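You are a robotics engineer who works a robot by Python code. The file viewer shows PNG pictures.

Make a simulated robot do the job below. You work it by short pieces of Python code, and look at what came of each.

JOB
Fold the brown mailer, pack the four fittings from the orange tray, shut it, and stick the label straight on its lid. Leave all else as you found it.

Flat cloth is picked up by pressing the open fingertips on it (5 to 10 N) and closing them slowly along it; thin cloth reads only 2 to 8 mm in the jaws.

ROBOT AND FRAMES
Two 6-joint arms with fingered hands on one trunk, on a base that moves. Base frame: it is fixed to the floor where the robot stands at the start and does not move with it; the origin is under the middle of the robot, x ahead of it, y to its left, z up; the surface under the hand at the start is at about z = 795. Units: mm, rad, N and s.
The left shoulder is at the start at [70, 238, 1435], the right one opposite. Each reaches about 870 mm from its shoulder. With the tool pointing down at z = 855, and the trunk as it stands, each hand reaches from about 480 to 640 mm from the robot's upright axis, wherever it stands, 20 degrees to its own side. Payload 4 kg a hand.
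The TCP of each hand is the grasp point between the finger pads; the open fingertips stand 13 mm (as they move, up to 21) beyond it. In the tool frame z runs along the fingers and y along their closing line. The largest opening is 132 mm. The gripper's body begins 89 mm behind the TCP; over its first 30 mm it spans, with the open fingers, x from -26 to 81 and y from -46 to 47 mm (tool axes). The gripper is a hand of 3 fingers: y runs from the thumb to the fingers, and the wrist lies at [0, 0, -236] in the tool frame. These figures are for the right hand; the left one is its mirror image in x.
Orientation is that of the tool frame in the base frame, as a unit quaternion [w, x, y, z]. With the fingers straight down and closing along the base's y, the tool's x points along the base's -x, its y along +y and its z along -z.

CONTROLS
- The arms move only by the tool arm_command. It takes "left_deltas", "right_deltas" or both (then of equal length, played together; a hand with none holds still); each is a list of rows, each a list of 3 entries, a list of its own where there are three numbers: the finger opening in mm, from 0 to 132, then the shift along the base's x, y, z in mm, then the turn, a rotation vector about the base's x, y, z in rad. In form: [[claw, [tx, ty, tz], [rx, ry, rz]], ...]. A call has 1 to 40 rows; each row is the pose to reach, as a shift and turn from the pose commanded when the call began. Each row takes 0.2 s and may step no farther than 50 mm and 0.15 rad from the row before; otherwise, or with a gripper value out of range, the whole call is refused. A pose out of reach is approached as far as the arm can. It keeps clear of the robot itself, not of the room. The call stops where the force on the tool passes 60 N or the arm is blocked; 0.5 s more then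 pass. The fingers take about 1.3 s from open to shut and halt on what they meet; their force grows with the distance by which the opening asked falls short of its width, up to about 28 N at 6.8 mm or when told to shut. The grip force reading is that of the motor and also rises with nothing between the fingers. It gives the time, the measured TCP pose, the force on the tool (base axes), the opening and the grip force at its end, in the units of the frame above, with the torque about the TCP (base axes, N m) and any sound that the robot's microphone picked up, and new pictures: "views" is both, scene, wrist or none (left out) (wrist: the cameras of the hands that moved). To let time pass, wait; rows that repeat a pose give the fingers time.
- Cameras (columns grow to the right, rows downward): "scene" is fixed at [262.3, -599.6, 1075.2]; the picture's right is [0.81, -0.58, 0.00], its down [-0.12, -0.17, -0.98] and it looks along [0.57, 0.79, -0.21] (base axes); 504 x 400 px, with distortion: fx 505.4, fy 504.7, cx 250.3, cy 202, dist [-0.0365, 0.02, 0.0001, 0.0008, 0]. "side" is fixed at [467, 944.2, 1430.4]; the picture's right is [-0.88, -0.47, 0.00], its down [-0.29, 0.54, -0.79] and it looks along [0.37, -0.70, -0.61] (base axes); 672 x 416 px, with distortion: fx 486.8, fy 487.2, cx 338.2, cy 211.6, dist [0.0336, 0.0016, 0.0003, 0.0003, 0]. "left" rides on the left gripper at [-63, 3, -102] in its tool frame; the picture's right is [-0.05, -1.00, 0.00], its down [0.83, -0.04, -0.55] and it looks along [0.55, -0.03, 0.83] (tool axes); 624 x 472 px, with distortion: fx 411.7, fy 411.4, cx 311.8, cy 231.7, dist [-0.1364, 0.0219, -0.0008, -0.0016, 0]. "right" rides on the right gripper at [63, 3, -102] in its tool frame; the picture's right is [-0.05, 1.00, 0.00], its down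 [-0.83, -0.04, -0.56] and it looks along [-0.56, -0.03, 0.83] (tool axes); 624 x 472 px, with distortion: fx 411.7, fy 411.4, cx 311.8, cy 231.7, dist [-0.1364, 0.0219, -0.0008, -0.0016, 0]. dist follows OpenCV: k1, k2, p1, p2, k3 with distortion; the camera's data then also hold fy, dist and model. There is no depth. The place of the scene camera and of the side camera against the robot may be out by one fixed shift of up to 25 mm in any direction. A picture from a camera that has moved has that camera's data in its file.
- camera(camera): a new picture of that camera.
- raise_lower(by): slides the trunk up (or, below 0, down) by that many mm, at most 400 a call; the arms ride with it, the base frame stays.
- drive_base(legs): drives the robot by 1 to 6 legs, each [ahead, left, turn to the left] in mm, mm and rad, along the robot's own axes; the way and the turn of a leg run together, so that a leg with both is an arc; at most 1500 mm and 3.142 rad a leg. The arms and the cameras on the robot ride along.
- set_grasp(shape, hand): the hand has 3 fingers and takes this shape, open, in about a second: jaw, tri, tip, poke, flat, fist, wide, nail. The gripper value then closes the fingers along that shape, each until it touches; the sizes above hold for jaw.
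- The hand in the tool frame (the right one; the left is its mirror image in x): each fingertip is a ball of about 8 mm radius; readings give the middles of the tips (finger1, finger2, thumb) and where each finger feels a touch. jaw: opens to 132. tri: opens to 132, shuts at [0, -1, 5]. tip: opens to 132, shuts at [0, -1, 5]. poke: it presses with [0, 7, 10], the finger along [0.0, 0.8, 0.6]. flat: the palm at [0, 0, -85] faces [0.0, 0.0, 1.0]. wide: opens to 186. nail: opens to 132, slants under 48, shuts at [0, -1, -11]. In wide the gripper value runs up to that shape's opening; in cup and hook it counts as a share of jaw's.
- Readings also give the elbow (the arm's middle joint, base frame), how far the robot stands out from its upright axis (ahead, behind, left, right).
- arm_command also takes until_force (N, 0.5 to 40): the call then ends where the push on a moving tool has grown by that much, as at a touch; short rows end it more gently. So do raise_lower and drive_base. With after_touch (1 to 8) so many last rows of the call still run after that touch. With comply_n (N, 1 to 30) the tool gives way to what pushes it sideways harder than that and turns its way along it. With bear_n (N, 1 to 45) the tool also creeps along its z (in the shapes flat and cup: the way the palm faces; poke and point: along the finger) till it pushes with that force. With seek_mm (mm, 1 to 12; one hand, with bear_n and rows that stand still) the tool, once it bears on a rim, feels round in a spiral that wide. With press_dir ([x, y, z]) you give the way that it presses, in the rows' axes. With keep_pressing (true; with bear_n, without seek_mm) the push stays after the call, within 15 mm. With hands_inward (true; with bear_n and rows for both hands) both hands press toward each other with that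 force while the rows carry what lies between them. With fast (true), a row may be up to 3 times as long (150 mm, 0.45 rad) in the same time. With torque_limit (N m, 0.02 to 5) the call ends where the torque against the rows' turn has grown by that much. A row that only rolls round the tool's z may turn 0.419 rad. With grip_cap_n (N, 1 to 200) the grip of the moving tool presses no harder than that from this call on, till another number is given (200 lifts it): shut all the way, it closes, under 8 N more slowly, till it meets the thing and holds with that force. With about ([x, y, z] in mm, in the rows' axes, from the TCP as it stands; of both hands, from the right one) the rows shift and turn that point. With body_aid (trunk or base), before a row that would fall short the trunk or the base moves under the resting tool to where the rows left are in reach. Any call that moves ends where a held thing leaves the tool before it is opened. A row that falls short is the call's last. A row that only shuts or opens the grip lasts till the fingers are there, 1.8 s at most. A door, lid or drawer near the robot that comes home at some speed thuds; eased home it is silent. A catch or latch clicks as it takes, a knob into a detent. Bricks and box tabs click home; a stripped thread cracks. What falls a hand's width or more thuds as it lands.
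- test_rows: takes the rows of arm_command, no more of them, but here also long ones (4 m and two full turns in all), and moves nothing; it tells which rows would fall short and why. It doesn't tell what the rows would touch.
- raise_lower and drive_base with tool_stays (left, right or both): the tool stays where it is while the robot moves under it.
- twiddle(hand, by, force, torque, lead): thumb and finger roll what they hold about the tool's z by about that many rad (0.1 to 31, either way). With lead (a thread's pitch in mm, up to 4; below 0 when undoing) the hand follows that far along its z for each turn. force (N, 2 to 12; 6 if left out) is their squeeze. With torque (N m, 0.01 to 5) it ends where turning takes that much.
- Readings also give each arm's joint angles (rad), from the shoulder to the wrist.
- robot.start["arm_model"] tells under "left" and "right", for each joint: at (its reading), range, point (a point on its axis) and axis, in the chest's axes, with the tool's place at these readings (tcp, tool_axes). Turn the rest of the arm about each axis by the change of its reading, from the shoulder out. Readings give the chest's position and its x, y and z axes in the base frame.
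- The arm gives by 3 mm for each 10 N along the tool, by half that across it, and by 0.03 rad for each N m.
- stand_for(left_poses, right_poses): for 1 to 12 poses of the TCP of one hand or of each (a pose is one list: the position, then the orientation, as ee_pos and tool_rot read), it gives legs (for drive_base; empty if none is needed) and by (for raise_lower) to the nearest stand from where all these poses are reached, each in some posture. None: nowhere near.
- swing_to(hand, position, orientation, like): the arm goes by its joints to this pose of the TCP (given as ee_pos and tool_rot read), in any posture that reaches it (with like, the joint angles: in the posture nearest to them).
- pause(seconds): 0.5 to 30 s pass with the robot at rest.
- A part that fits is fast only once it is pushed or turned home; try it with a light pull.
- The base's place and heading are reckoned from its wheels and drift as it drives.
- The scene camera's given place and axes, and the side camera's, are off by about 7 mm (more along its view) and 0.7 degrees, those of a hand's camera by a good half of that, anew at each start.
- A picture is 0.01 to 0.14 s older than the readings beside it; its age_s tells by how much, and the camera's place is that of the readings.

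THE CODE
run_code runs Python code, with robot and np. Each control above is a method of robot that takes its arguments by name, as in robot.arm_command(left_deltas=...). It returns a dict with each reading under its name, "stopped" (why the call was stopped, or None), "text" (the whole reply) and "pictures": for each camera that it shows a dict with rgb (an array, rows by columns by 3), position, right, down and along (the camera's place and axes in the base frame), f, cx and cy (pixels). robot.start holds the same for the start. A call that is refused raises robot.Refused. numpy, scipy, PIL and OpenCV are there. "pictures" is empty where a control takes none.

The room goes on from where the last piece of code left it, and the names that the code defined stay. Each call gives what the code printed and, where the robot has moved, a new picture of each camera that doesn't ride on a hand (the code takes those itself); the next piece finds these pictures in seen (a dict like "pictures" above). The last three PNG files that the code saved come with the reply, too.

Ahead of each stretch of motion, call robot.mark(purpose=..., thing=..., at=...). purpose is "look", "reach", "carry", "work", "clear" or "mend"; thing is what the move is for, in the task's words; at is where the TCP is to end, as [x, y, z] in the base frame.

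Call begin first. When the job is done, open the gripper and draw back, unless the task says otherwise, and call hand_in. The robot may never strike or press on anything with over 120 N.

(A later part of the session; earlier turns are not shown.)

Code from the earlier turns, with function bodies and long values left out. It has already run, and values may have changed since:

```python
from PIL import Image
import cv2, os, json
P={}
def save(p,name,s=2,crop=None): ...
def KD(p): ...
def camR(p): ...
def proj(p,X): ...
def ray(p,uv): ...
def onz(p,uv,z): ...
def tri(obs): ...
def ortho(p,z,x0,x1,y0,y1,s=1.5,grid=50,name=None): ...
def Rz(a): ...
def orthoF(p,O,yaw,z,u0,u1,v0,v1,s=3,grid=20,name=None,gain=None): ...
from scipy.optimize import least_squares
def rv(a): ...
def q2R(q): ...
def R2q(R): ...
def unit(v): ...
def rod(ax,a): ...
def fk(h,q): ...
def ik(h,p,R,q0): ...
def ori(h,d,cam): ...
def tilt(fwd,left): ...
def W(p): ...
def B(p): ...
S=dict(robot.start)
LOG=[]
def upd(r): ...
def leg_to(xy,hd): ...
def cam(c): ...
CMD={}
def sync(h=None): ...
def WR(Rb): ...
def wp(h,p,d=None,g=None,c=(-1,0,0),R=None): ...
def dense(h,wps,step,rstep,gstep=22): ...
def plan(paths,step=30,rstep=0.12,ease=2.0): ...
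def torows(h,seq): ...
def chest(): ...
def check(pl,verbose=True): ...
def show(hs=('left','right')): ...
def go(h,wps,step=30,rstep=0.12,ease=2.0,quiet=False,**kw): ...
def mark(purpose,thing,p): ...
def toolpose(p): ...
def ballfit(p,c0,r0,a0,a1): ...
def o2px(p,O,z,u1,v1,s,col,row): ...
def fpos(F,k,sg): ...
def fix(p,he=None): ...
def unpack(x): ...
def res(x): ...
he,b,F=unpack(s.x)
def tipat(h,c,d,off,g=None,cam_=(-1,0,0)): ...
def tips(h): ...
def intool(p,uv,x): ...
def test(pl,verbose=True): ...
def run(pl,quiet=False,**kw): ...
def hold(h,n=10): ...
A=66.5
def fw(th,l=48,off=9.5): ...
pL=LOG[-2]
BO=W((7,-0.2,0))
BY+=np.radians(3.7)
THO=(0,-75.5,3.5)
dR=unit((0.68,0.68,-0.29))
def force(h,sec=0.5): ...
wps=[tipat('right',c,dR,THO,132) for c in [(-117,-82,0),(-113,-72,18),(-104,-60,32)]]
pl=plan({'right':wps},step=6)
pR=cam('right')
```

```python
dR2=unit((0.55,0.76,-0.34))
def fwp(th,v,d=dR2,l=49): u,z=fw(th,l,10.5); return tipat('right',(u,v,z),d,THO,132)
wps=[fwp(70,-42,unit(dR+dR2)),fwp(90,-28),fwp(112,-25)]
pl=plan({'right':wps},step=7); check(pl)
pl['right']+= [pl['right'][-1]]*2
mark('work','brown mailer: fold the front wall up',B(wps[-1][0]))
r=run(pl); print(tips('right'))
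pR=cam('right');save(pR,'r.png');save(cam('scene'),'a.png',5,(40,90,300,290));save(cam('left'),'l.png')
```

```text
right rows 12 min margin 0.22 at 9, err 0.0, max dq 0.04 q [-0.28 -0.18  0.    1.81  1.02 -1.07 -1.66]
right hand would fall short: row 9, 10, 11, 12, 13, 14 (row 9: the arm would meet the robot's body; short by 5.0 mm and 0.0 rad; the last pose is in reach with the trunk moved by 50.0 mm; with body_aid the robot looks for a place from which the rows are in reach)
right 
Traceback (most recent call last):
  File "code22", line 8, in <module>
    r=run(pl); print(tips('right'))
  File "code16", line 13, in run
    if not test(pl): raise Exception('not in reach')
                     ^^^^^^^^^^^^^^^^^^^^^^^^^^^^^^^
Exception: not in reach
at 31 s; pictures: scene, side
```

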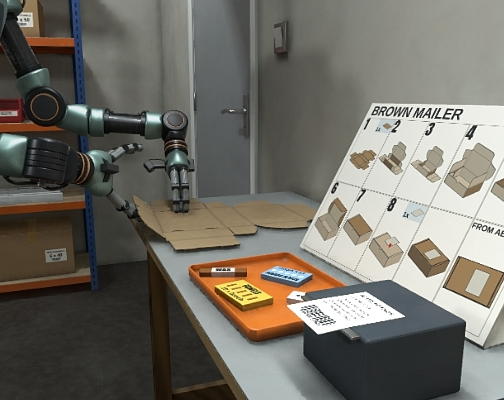

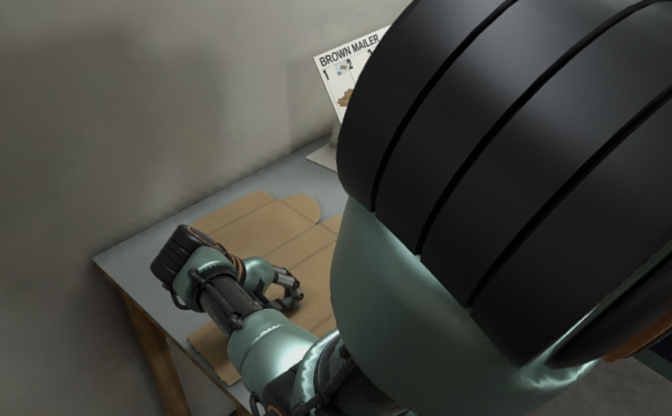

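```python
dR2=unit((0.45,0.86,-0.24))
wps=[fwp(70,-46,unit(dR+dR2)),fwp(90,-36,dR2),fwp(112,-33,dR2)]
pl=plan({'right':wps},step=7); check(pl)
pl['right']+= [pl['right'][-1]]*2
r=run(pl); print(tips('right'))
pR=cam('right');save(pR,'r.png');save(cam('scene'),'a.png',5,(40,90,300,290));save(cam('left'),'l.png')
```

```text
right rows 11 min margin 0.30 at 0, err 0.0, max dq 0.05 q [-0.18 -0.02  0.    1.68  1.31 -1.15 -1.66]
stopped: None {'left_mean force': [2.05, 0.54, 18.59], 'left_still pressing with': 20, 'left_touch': [[-11.2, 1.9, 11.2], None, [1.2, -2.6, 6.0]], 'right_mean force': [-4.47, 0.6, -0.04], 'right_touch': [None, None, [-5.6, -82.6, 10.8]]}
t 33.9
right B [-63.4 -14.3 123.5] cmd [-59.5 -15.7 124.4] z [ 0.45  0.86 -0.25] F [-4.6 -0.3  0.5] w 130.7 gf 0.0
[[-70.6  15.2 192. ]
 [-49.4   4.2 194.9]
 [-62.8 -31.6  49.7]]
at 34 s; pictures: scene, side, r.png, a.png, l.png
```

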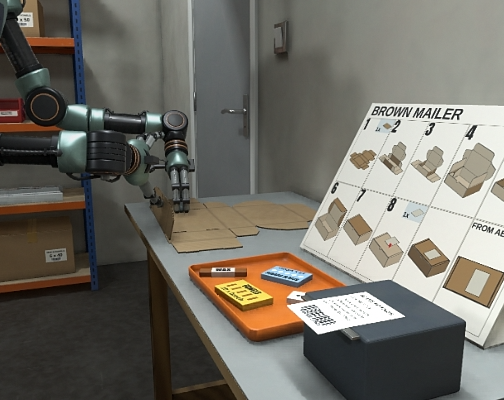

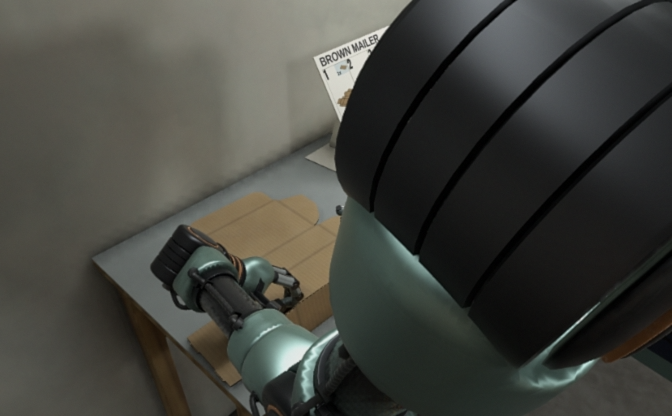

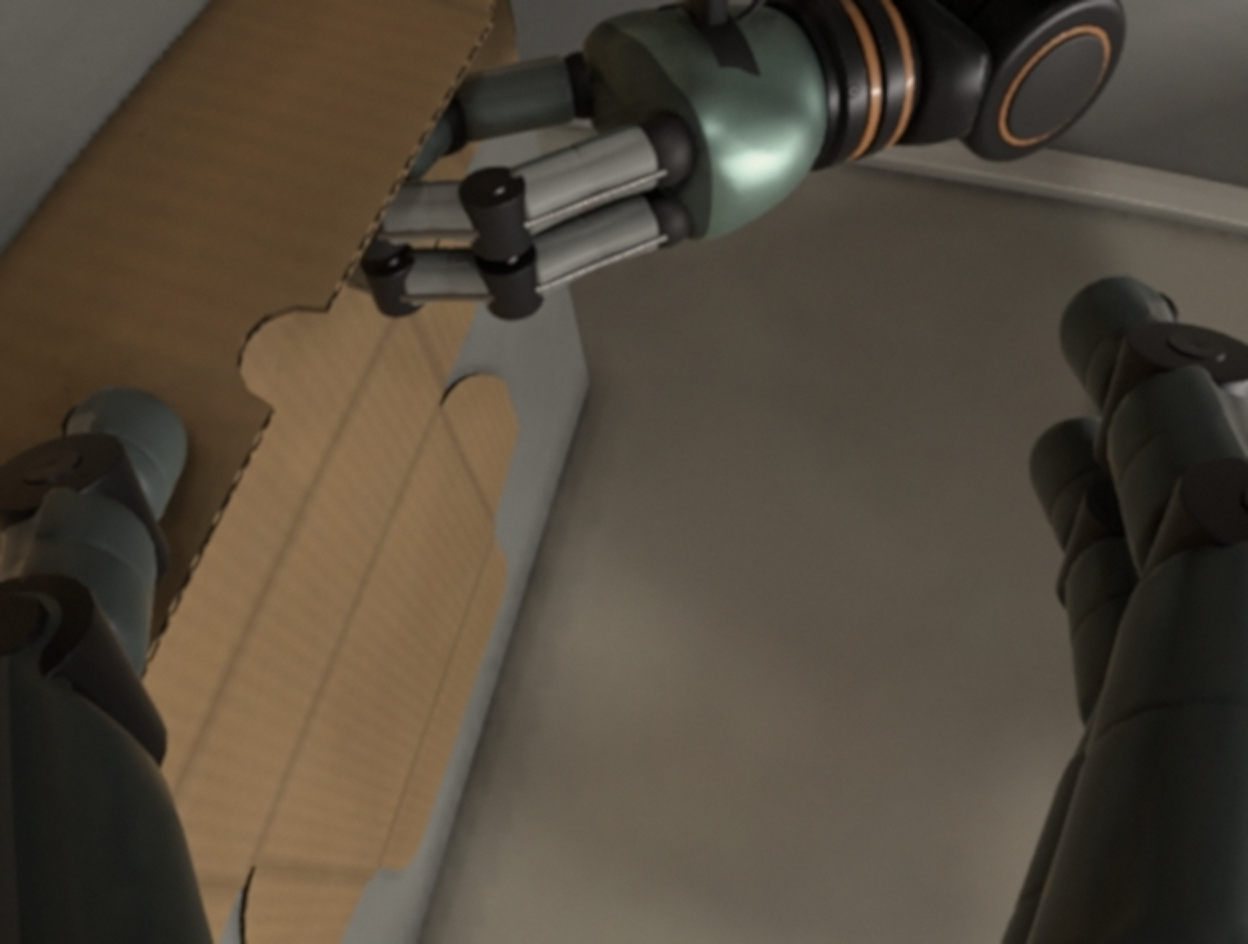

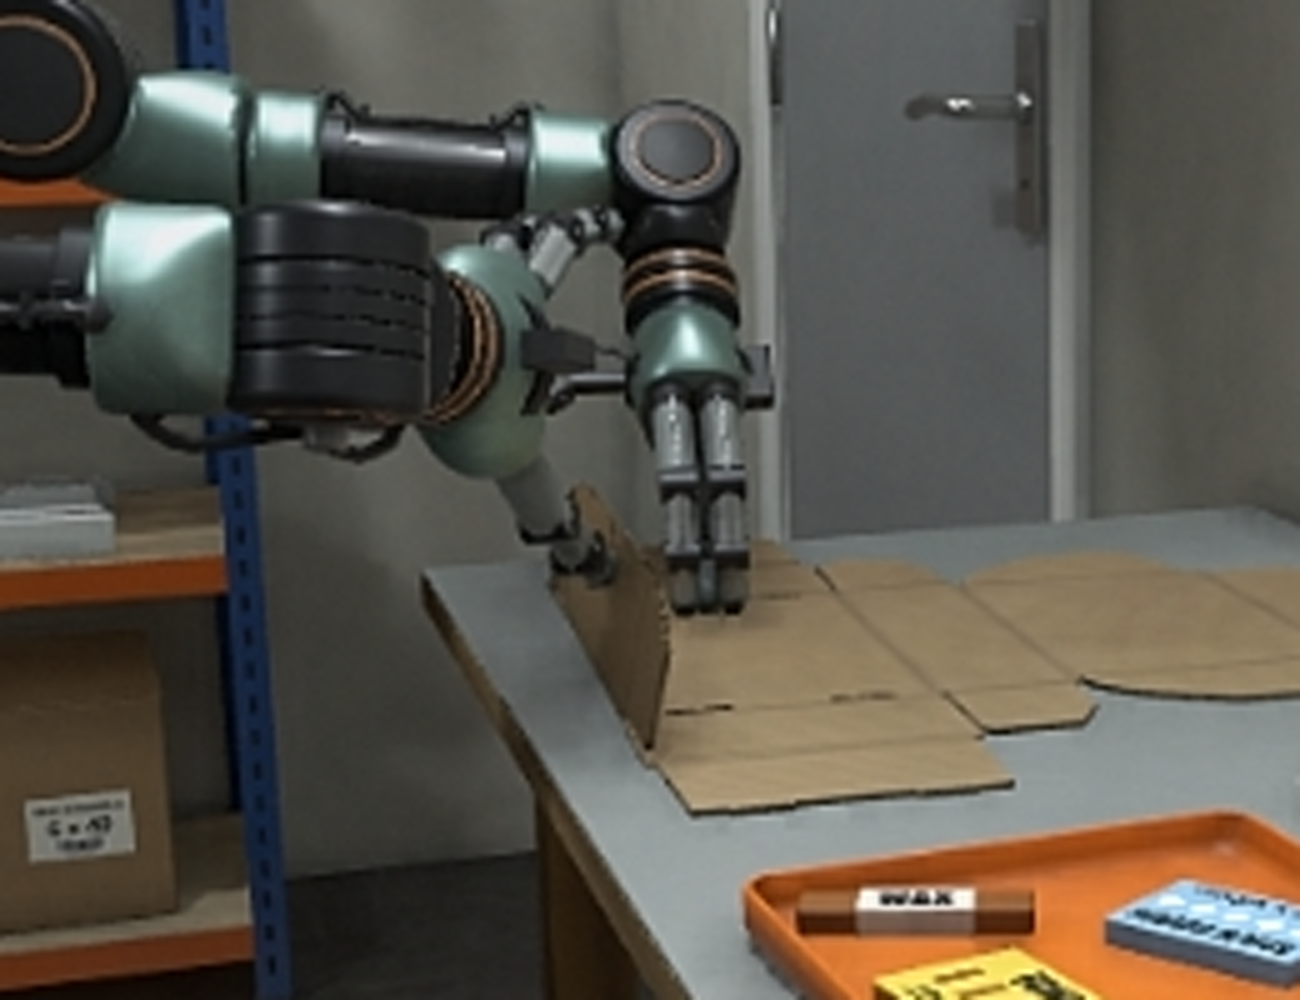

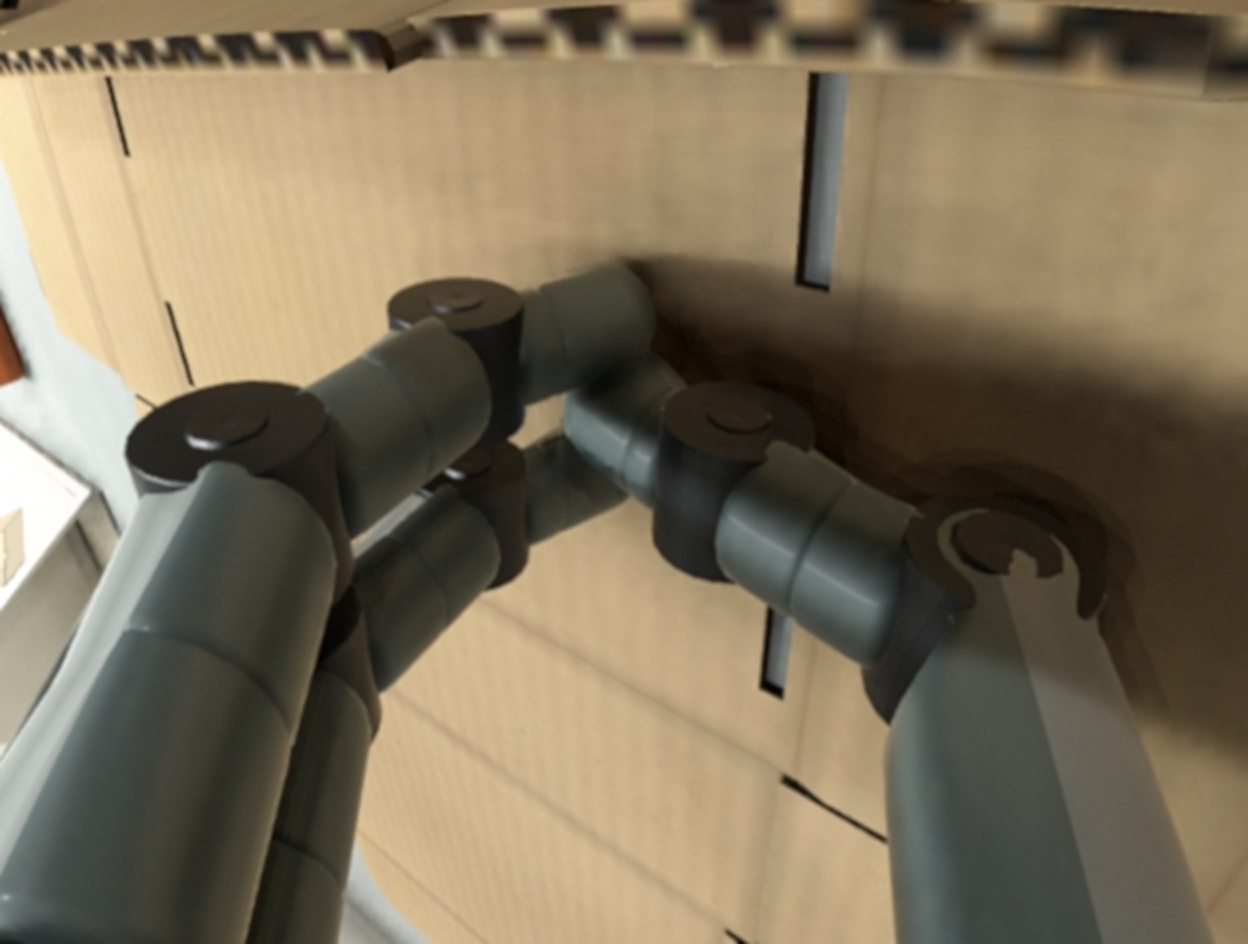

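```python
T=3.0; HW=62.3; EH=105.5; SH=109.; 
def mir(poly): return [(u,-v) for u,v in poly]
# name: parent, hinge point (u,v), outward direction, polygon
PAN={'floor':(None,None,None,[(-A,-SH),(A,-SH),(A,SH),(-A,SH)]),
 'F':('floor',(-A,0),(-1,0),[(-A,-EH),(-A,EH),(-128.8,EH),(-128.8,10),(-125,9.3),(-120,5),(-118.8,0),(-120,-5),(-125,-9.3),(-128.8,-10),(-128.8,-EH)]),
 'Bk':('floor',(A,0),(1,0),[(A,-EH),(A,EH),(128.8,EH),(128.8,-EH)]),
 'lid':('Bk',(128.8,0),(1,0),[(128.8,-97.5),(128.8,97.5),(258,97.5),(258,-97.5)]),
 'flap':('lid',(258,0),(1,0),[(258,-92),(258,92),(297,92),(306,88),(312,81),(314.5,73),(314.5,-73),(312,-81),(306,-88),(297,-92)])}
for sd,sg in (('L',1),('R',-1)):
    m=(lambda p:p) if sg>0 else mir
    ear=[(69,EH),(69,163),(73,167.3),(111.4,167.3),(124.5,141),(127,EH)]
    PAN['eB'+sd]=('Bk',(0,sg*EH),(0,sg),m(ear)); PAN['eF'+sd]=('F',(0,sg*EH),(0,sg),m([(-u,v) for u,v in ear]))
    PAN['w'+sd]=('lid',(0,sg*96.5),(0,sg),m([(131,96.5),(133,106),(138,116),(150,128),(167,140),(186,150.8),(232.8,150.8),(252,96.5)]))
    PAN['o'+sd]=('floor',(0,sg*SH),(0,sg),m([(-67.7,SH),(67.7,SH),(67.7,172.2),(-67.7,172.2)]))
    PAN['t'+sd]=('o'+sd,(0,sg*172.2),(0,sg),m([(-63.8,172.2),(63.8,172.2),(63.6,178.8),(-63.6,178.8)]))
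    PAN['i'+sd]=('t'+sd,(0,sg*178.8),(0,sg),m([(-63.6,178.8),(63.6,178.8),(60.6,239),(47,239),(45,241.5),(25,241.5),(23,239),(-23,239),(-25,241.5),(-45,241.5),(-47,239),(-60.6,239)]))
ST={k:0. for k in PAN if k!='floor'}; ST.update(du=0.,dv=0.,dyaw=0.)
def frames(st):
    Fm={'floor':(Rz(np.radians(st['dyaw']))@rv([np.radians(st.get('roll',0)),np.radians(st.get('pitch',0)),0]),np.array([st['du'],st['dv'],T/2+st.get('dz',0)]))}
    def g(k):
        if k in Fm: return Fm[k]
        par,hp,od,_=PAN[k]; Rp,tp=g(par); ax=np.cross([od[0],od[1],0],[0,0,1.]); Rk=rod(ax,np.radians(st[k])); h=np.array([hp[0],hp[1],0.])
        Fm[k]=(Rp@Rk,tp+Rp@(h-Rk@h)); return Fm[k]
    for k in PAN: g(k)
    return Fm
def pt(st,k,u,v,w=0,Fm=None):
    R,t=(Fm or frames(st))[k]; return R@np.array([u,v,w])+t
def Wn(X): return np.asarray(X)@Rz(BY).T+BO
def overlay(p,st,name,s=2,crop=None,ws=(1.5,),only=None,gain=1.0):
    q=fix(p); a=np.clip(np.asarray(p['rgb'])*gain,0,255).astype(np.uint8); c=crop or (0,0,a.shape[1],a.shape[0])
    im=np.ascontiguousarray(cv2.resize(a[c[1]:c[3],c[0]:c[2]],None,fx=s,fy=s,interpolation=cv2.INTER_CUBIC)); Fm=frames(st)
    polys=[(k,PAN[k][3]) for k in PAN]+[('floor',[(a_*21.3,b_*99.3),(a_*49,b_*99.3),(a_*49,b_*104.3),(a_*21.3,b_*104.3)]) for a_ in(1,-1) for b_ in (1,-1)]
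    for k,poly in polys:
        if only and k not in only: continue
        R,t=Fm[k]
        for w in ws:
            for i in range(len(poly)):
                a0,a1=np.array(poly[i]),np.array(poly[(i+1)%len(poly)]); n=max(2,int(np.linalg.norm(a1-a0)/3))
                X=np.c_[np.linspace(a0,a1,n),np.full(n,w)]@R.T+t; uv=proj(q,Wn(X)); uv=(uv-c[:2]+0.5)*s-0.5
                for x,y in uv:
                    if -5<x<im.shape[1]+5 and -5<y<im.shape[0]+5: cv2.circle(im,(int(round(x)),int(round(y))),1,(0,255,255) if w>=0 else (255,60,255),-1)
    Image.fromarray(im).save(name)
_fix0=fix
SC=np.zeros(6)
def fix(p,he=None):
    if p.get('name')=='scene':
        x=SC if he is None else he; q=dict(p); q['position']=p['position']+x[:3]; D=rv(x[3:])
        for k in('right','down','along'): q[k]=D@p[k]
        return q
    return _fix0(p,he)
def Z(x,y,s=2,c=(0,0)): return np.array([(x+0.5)/s-0.5+c[0],(y+0.5)/s-0.5+c[1]])
P['scene']['name']='scene'
pk=[((-60.6,-239),(312,432)),((60.6,-239),(706,407)),((-35.2,-101.8),(366,311)),((35.2,-101.8),(568,299)),((-35.2,101.8),(331,183)),((35.2,101.8),(503,176)),((232.8,-150.8),(1153,299)),((-60.6,239),(259,121)),((60.6,239),(530,111)),((-118.8,0),(120,255))]
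def r_(x):
    q=fix(P['scene'],x); return np.r_[np.ravel([proj(q,b[:3]+Rz(b[3])@[u,v,0])-Z(*c,6,(110,180)) for (u,v),c in pk])/0.5,x[:3]/15,x[3:]/0.01]
s=least_squares(r_,np.zeros(6)); SC=s.x; print(SC,s.fun.round(1))
def fitst(st,free,picks,verbose=True):
    "picks: (picture, panel, point (u,v,w) or edge (point, point), pixel)"
    def f(x):
        s2=dict(st); s2.update(zip(free,x)); Fm=frames(s2); r=[]
        for p,k,g,px in picks:
            q=fix(p); g=np.array(g,float)
            if g.ndim==1: r+=list(proj(q,Wn(pt(s2,k,*g,Fm=Fm)))-px)
            else:
                a,c=[Wn(pt(s2,k,*gg,Fm=Fm))-q['position'] for gg in g]; r.append(unit(np.cross(a,c))@ray(q,px)*q['f'])
        return np.array(r)
    s=least_squares(f,[st.get(k,0.) for k in free],loss='soft_l1'); s2=dict(st); s2.update(zip(free,map(float,s.x)))
    if verbose: print({k:round(s2[k],1) for k in free},'res',s.fun.round(1))
    return s2
pS,pL=LOG[-2],LOG[-1]
ST['F']=104
ST=fitst(ST,['du','dv','dyaw','F'],[(pL,'floor',(-21.3,99.3,1.5),Z(797,286)),(pL,'floor',(-21.3,104.3,1.5),Z(829,291)),(pL,'floor',(49,104.3,1.5),Z(781,697)),(pL,'floor',(35.2,-101.8,1.5),Z(180,343)),(pL,'floor',(-21.3,-101.8,1.5),Z(127,155)),
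  (pR,'F',(-128.8,10,0),Z(328,308)),(pR,'F',(-128.8,-10,0),Z(271,411)),(pR,'F',((-128.8,0,0),(-128.8,50,0)),Z(150,660))])
overlay(pR,ST,'r.png');overlay(pL,ST,'l.png');overlay(pS,ST,'a.png',7,(110,160,320,270))
```

```text
[-1.86425508e+00  7.08038505e-01 -3.46694128e+00  5.95781682e-03
  5.85700754e-04  1.23979766e-02] [-0.6  0.2  0.8 -0.4 -0.2  0.   0.1 -0.   0.5  0.4  0.4 -0.2 -0.3  0.5
 -0.1  0.2 -1.1 -0.6  0.3 -0.1 -0.1  0.  -0.2  0.6  0.1  1.2]
{'du': 2.8, 'dv': -1.1, 'dyaw': 0.9, 'F': 103.7} res [-1.9 -1.2  0.8  0.5  0.6  5.6 -3.1  1.2 -3.1 -0.3 -3.1  6.6  1.8 -0.9
  0.8]
at 34 s; pictures: r.png, l.png, a.png
```

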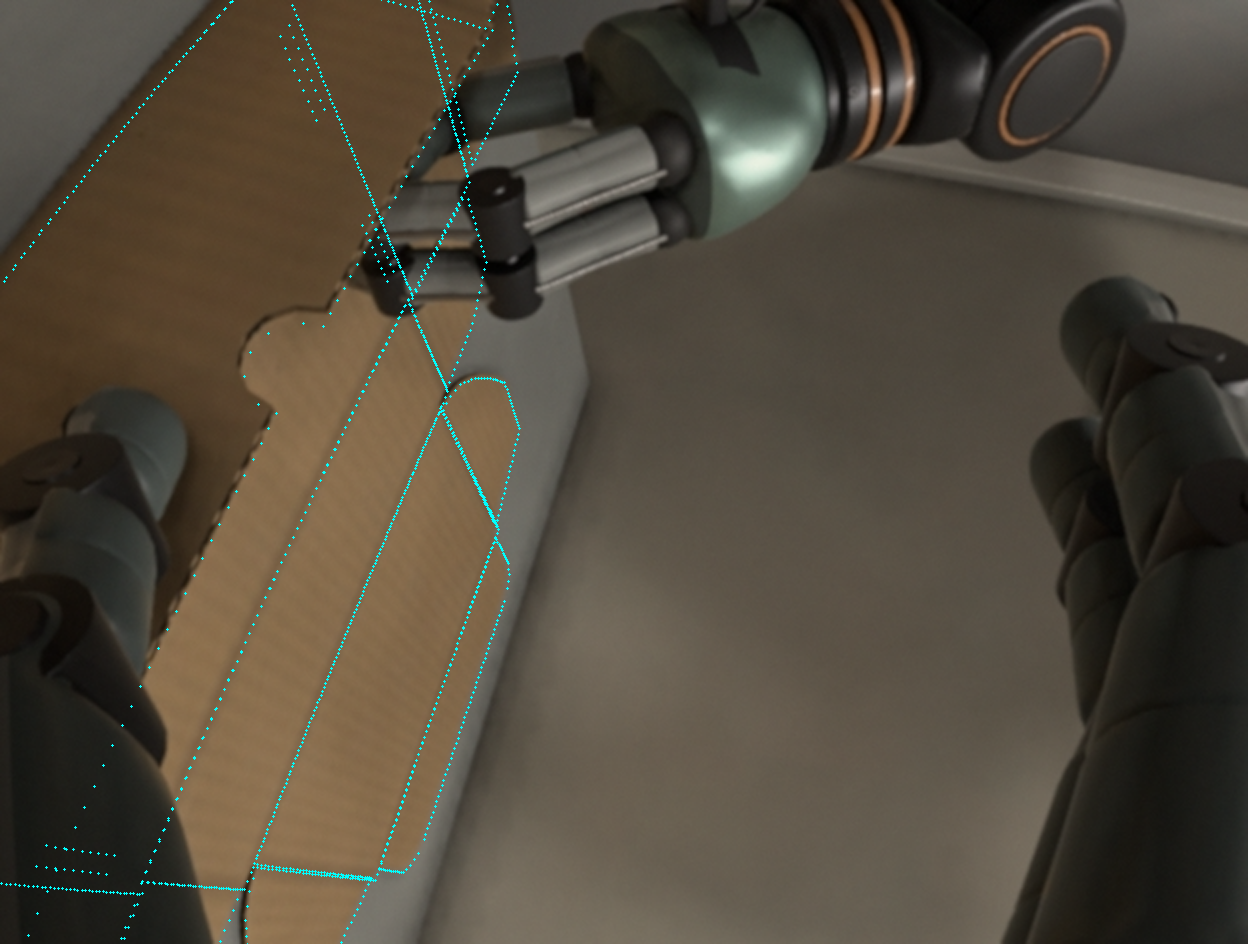

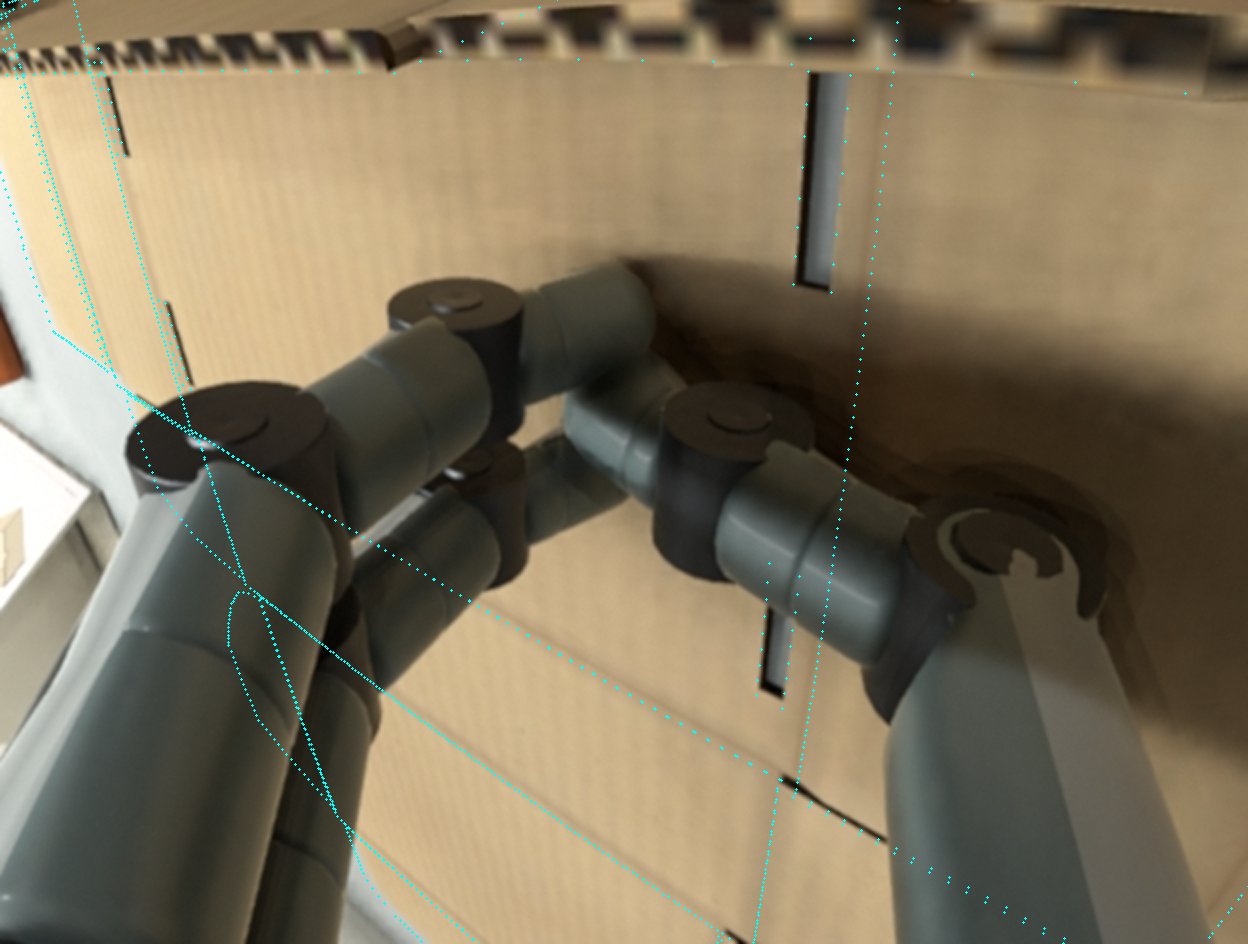

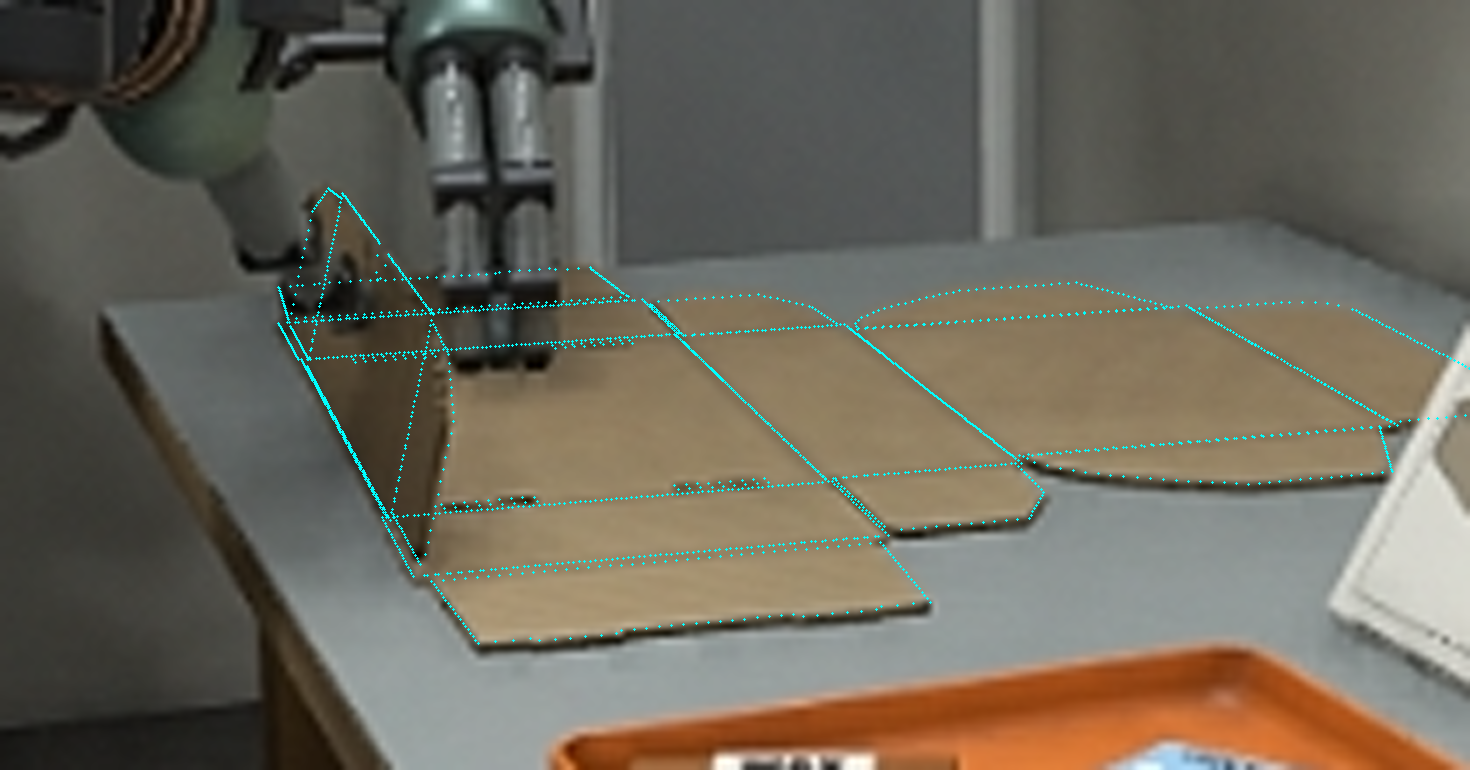

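```python
def rebase():
    global BO,BY
    BO=W((ST['du'],ST['dv'],0)); BY+=np.radians(ST['dyaw']); ST.update(du=0.,dv=0.,dyaw=0.)
rebase()
wps=[fwp(76,-36,dR2)]
pl=plan({'right':wps},step=10); pl['right']+= [pl['right'][-1]]*2
mark('work','brown mailer: ease off the front wall',B(wps[-1][0]))
r=run(pl); print(tips('right'))
def pics(cs=('right','left','scene')):
    global pR,pL,pS
    pR=cam('right');pL=cam('left');pS=cam('scene')
pics(); ST['F']=85
overlay(pR,ST,'r.png',only=['F','eFR','eFL']);overlay(pS,ST,'a.png',7,(110,160,320,270),only=['F','eFR','eFL'])
```

```text
stopped: None {'left_mean force': [0.93, -0.22, 19.06], 'left_still pressing with': 20, 'left_touch': [[-11.0, 2.1, 10.7], None, [0.0, -3.3, 5.6]], 'right_mean force': [-1.22, 0.91, 0.29], 'right_touch': [None, None, [-6.4, -73.6, 6.9]]}
t 35.4
right B [-92.1 -17.8 116.9] cmd [-90.1 -18.7 120.1] z [ 0.45  0.86 -0.24] F [-1.5  1.4 -0.3] w 131.3 gf 0.2
[[-100.    11.7  185.4]
 [ -78.9    0.6  188.5]
 [ -90.4  -35.    42.5]]
at 35 s; pictures: scene, side, r.png, a.png
```

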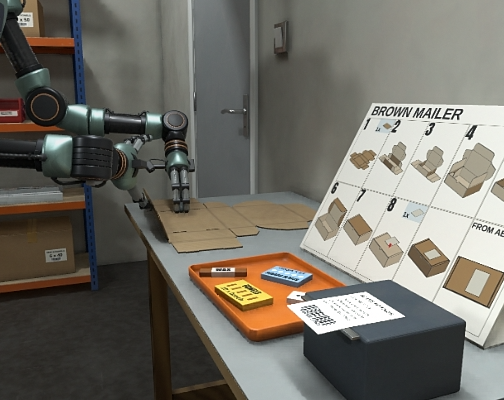

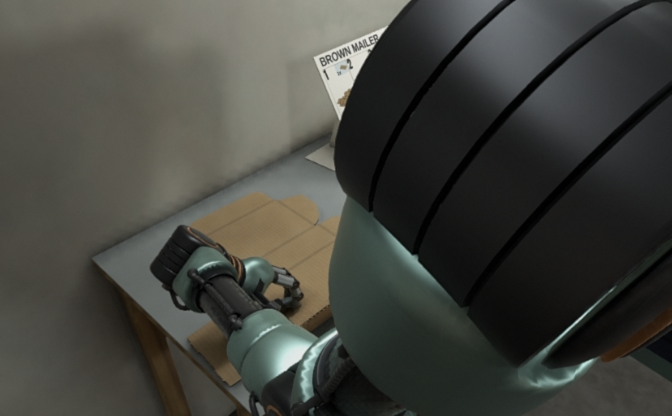

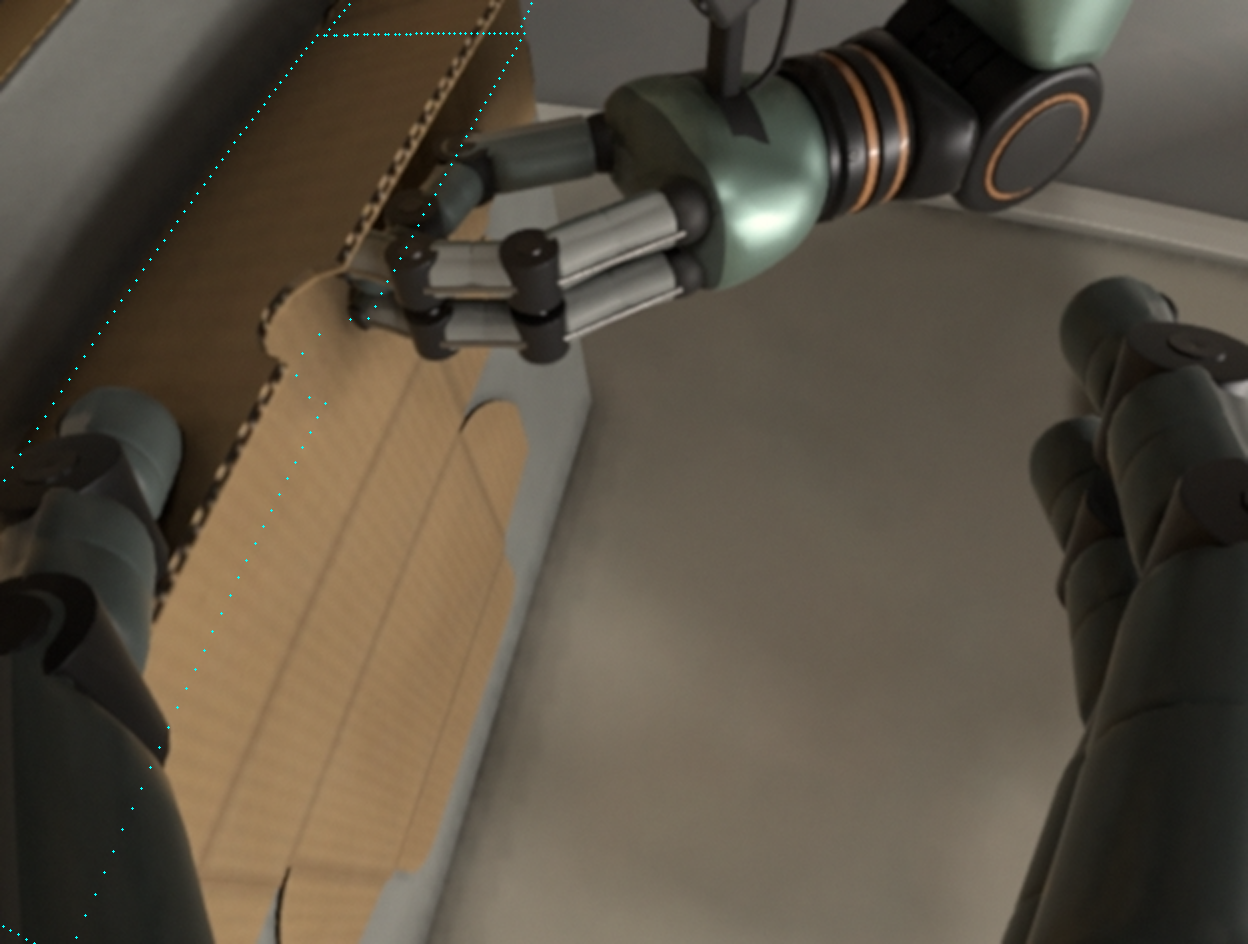

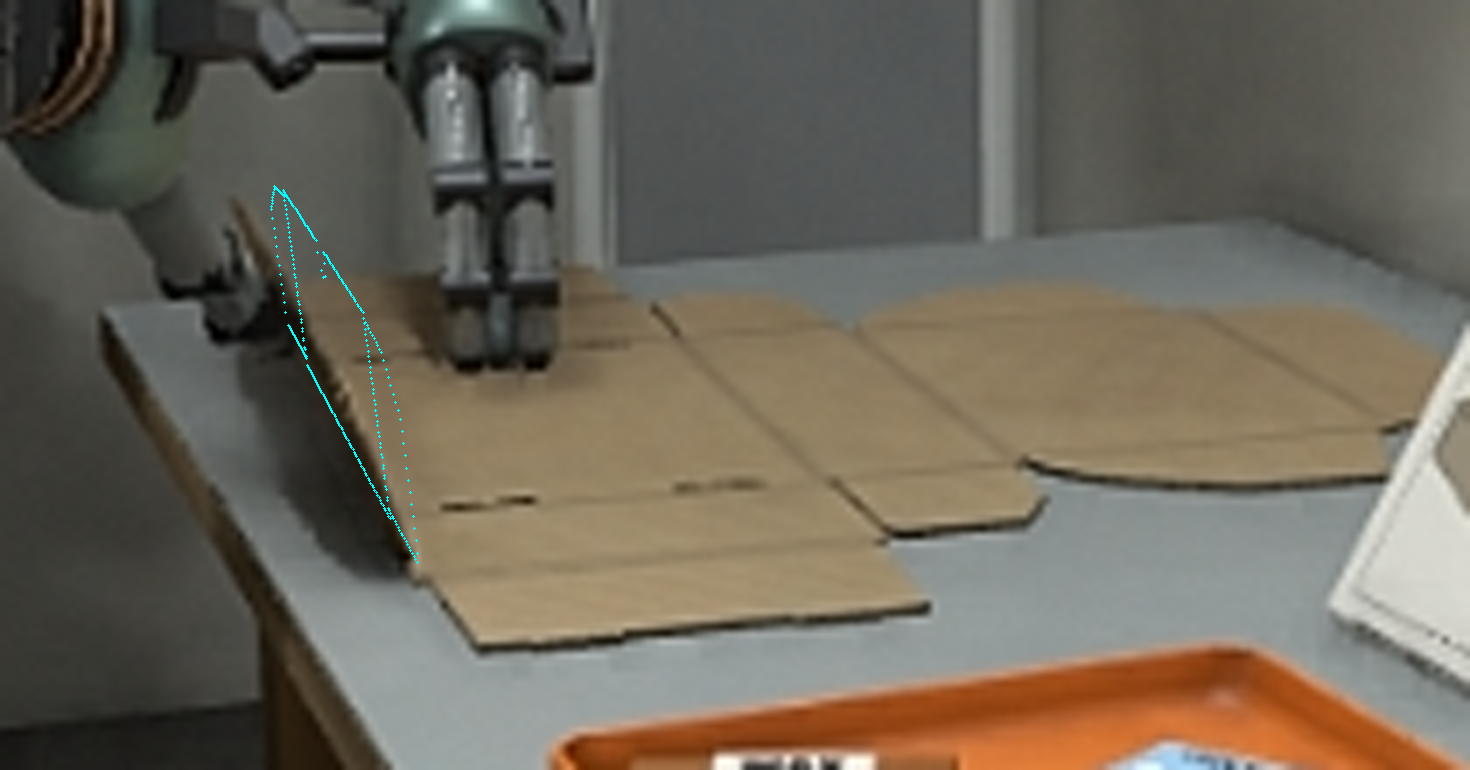

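```python
def bias(h): return CMD[h][0]-np.array(S[h+'_ee_pos'])
def addb(wps,bb): return [(p+bb,R,g) for p,R,g in wps]
print(tips('left'))
wps=addb([fwp(92,-35,dR2),fwp(112,-33,dR2),fwp(130,-33,dR2)],Rz(BY)@[3,-1,1.5])
pl=plan({'right':wps},step=9); check(pl); pl['right']+= [pl['right'][-1]]*3
mark('work','brown mailer: over-bend the front wall',B(wps[-1][0]))
r=run(pl); print(tips('right'))
pics(); ST['F']=130
overlay(pR,ST,'r.png',only=['F','eFR','eFL','lid','wL']);overlay(pS,ST,'a.png',7,(110,160,320,270),only=['F','eFR','eFL','iR','wR']);overlay(pL,ST,'l.png')
```

```text
[[-13.1  75.1   9.6]
 [ 11.2  72.7  10. ]
 [ -0.8  79.   10.9]]
right rows 8 min margin 0.39 at 7, err 0.0, max dq 0.03 q [-0.1  -0.02  0.    1.59  1.32 -1.16 -1.68]
stopped: None {'left_mean force': [2.16, 0.64, 19.03], 'left_still pressing with': 20, 'left_touch': [[-11.1, 1.3, 11.0], None, [-0.4, -2.5, 5.6]], 'right_mean force': [-4.16, 0.75, 0.82], 'right_touch': [None, None, [-4.8, -81.9, 11.5]]}
t 37.7
right B [-44.2 -16.3 120.5] cmd [-41.6 -16.7 120.8] z [ 0.45  0.86 -0.25] F [-4.   0.1  1.7] w 131.3 gf 0.0
[[-51.6  13.4 188.9]
 [-30.5   2.3 192. ]
 [-41.7 -32.1  48.9]]
at 38 s; pictures: scene, side, r.png, a.png, l.png
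```

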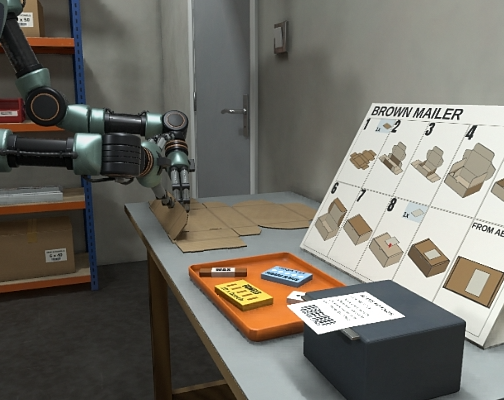

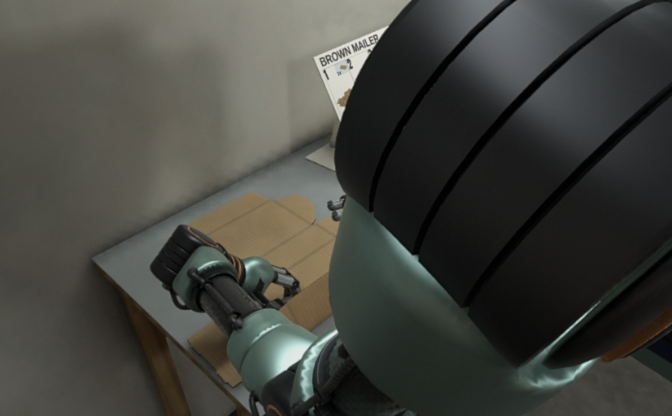

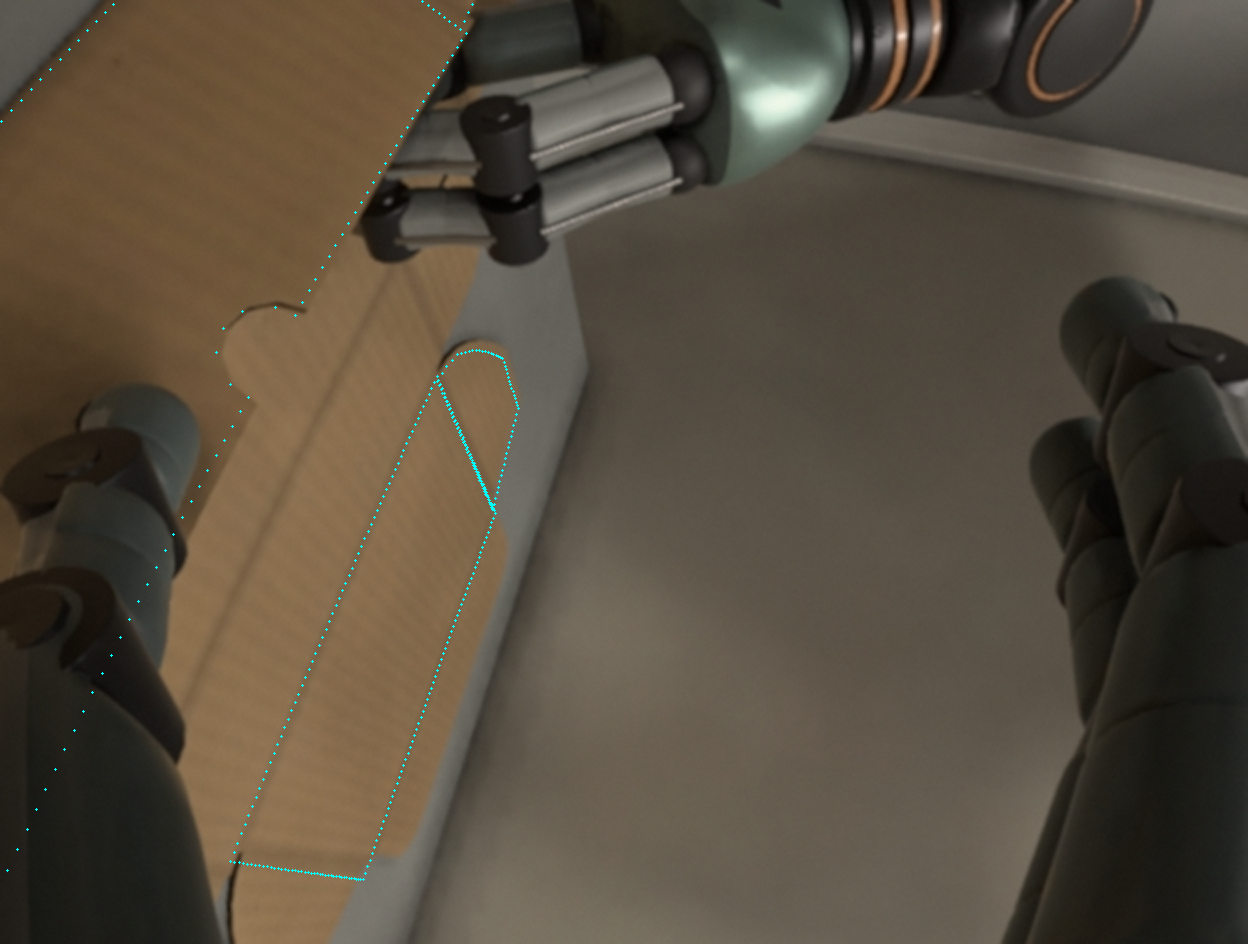

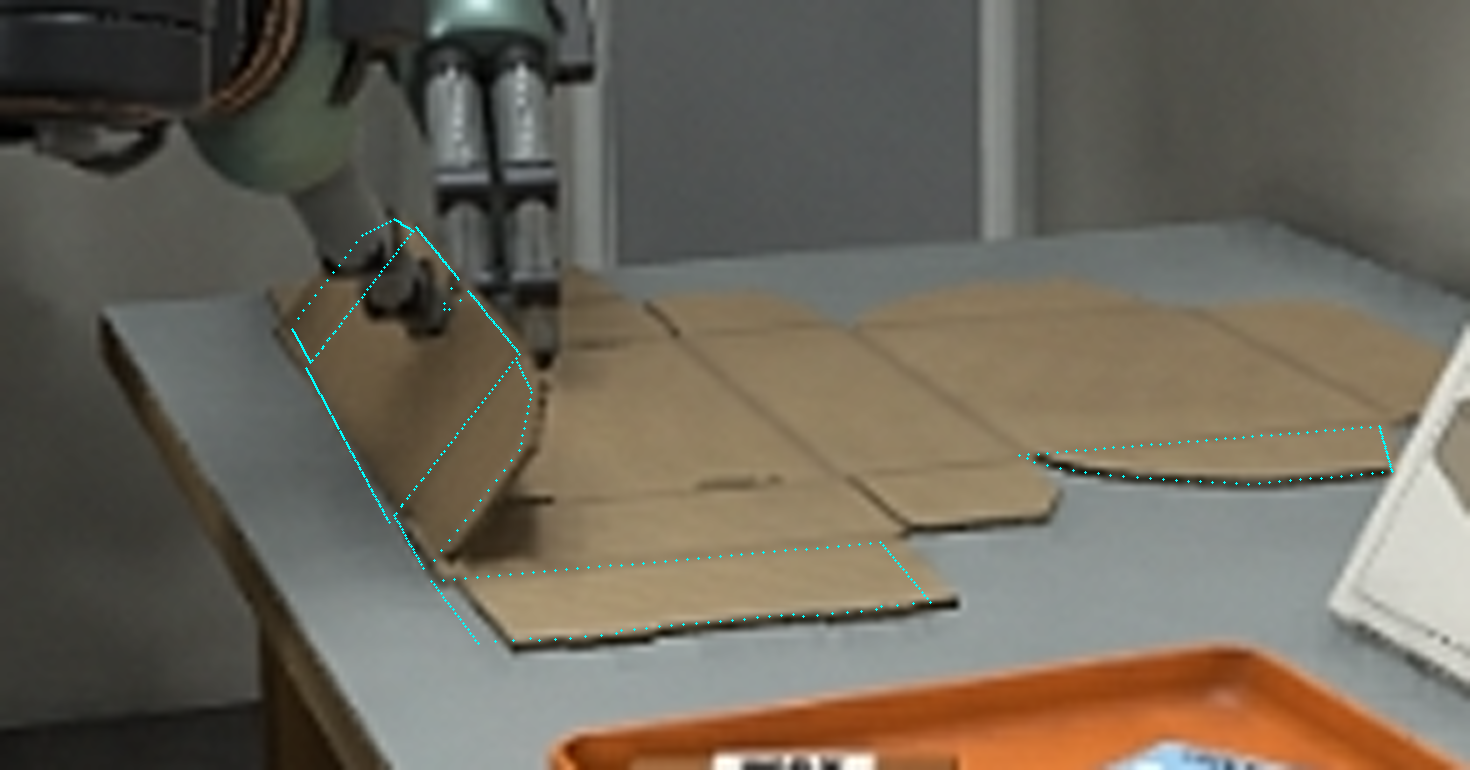

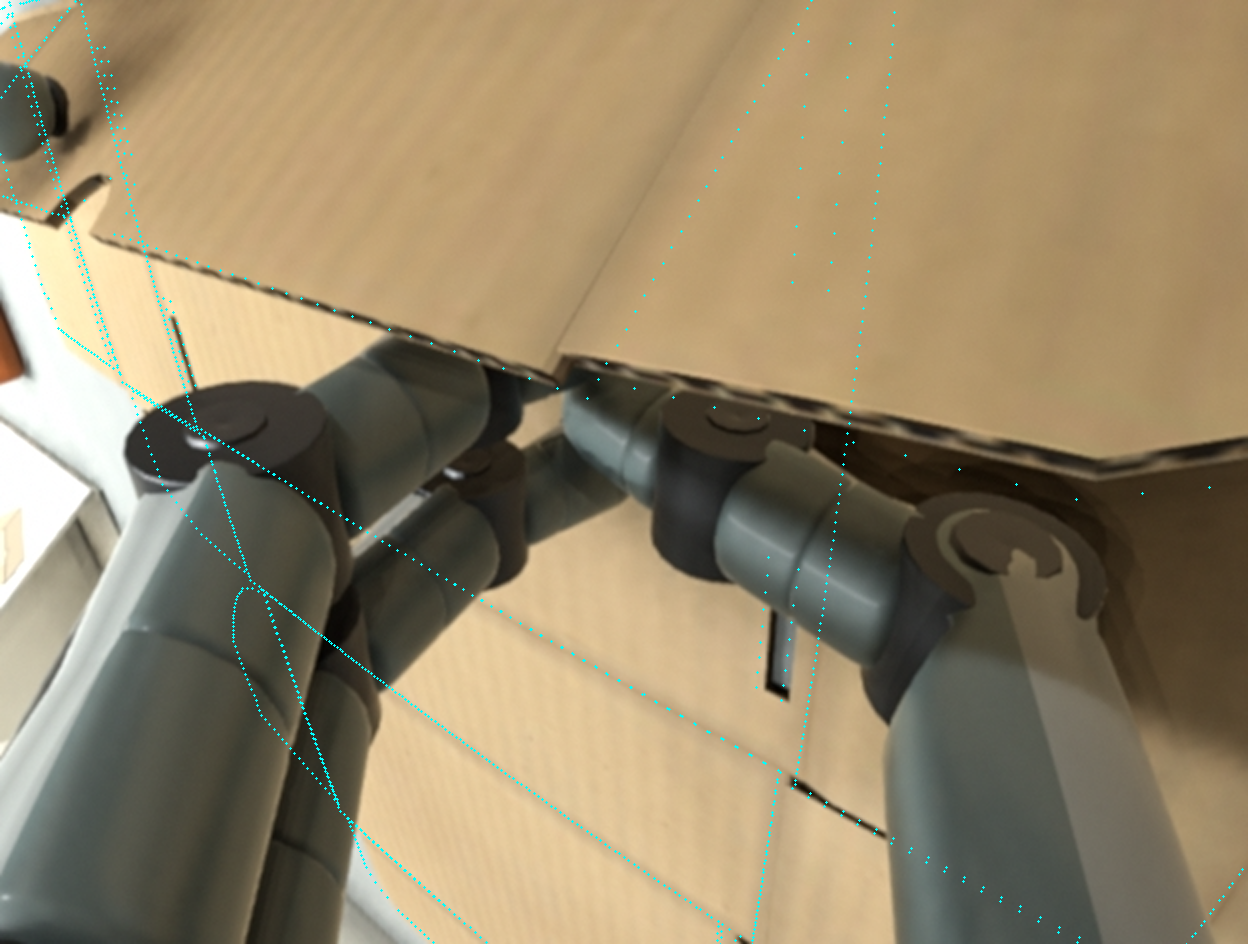

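```python
ZS=lambda x,y:Z(x,y,7,(110,160))
ST=fitst(ST,['du','dv','dyaw','F'],[(pL,'floor',(49,104.3,1.5),Z(789,699)),(pS,'iR',(-60.6,-239,1.5),ZS(514,646)),(pS,'iR',(60.6,-239,1.5),ZS(958,600)),(pS,'floor',(35.2,-101.8,1.5),ZS(740,483)),
 (pL,'F',(-128.8,105.5,1.5),Z(554,388)),(pL,'F',(-128.8,10,-1.5),Z(93,233)),(pR,'F',(-128.8,10,-1.5),Z(305,310)),(pR,'F',(-128.8,-10,-1.5),Z(255,402))])
rebase()
```

```text
{'du': 2.8, 'dv': -0.2, 'dyaw': 1.5, 'F': 128.5} res [-1.1  2.1 -0.  -0.6  0.4 -0.4 -0.2 -0.2  7.4 -0.4 -1.  -0.7 -0.8  3.6
  1.3  0.4]
at 38 s; pictures: none, as the robot has not moved
```

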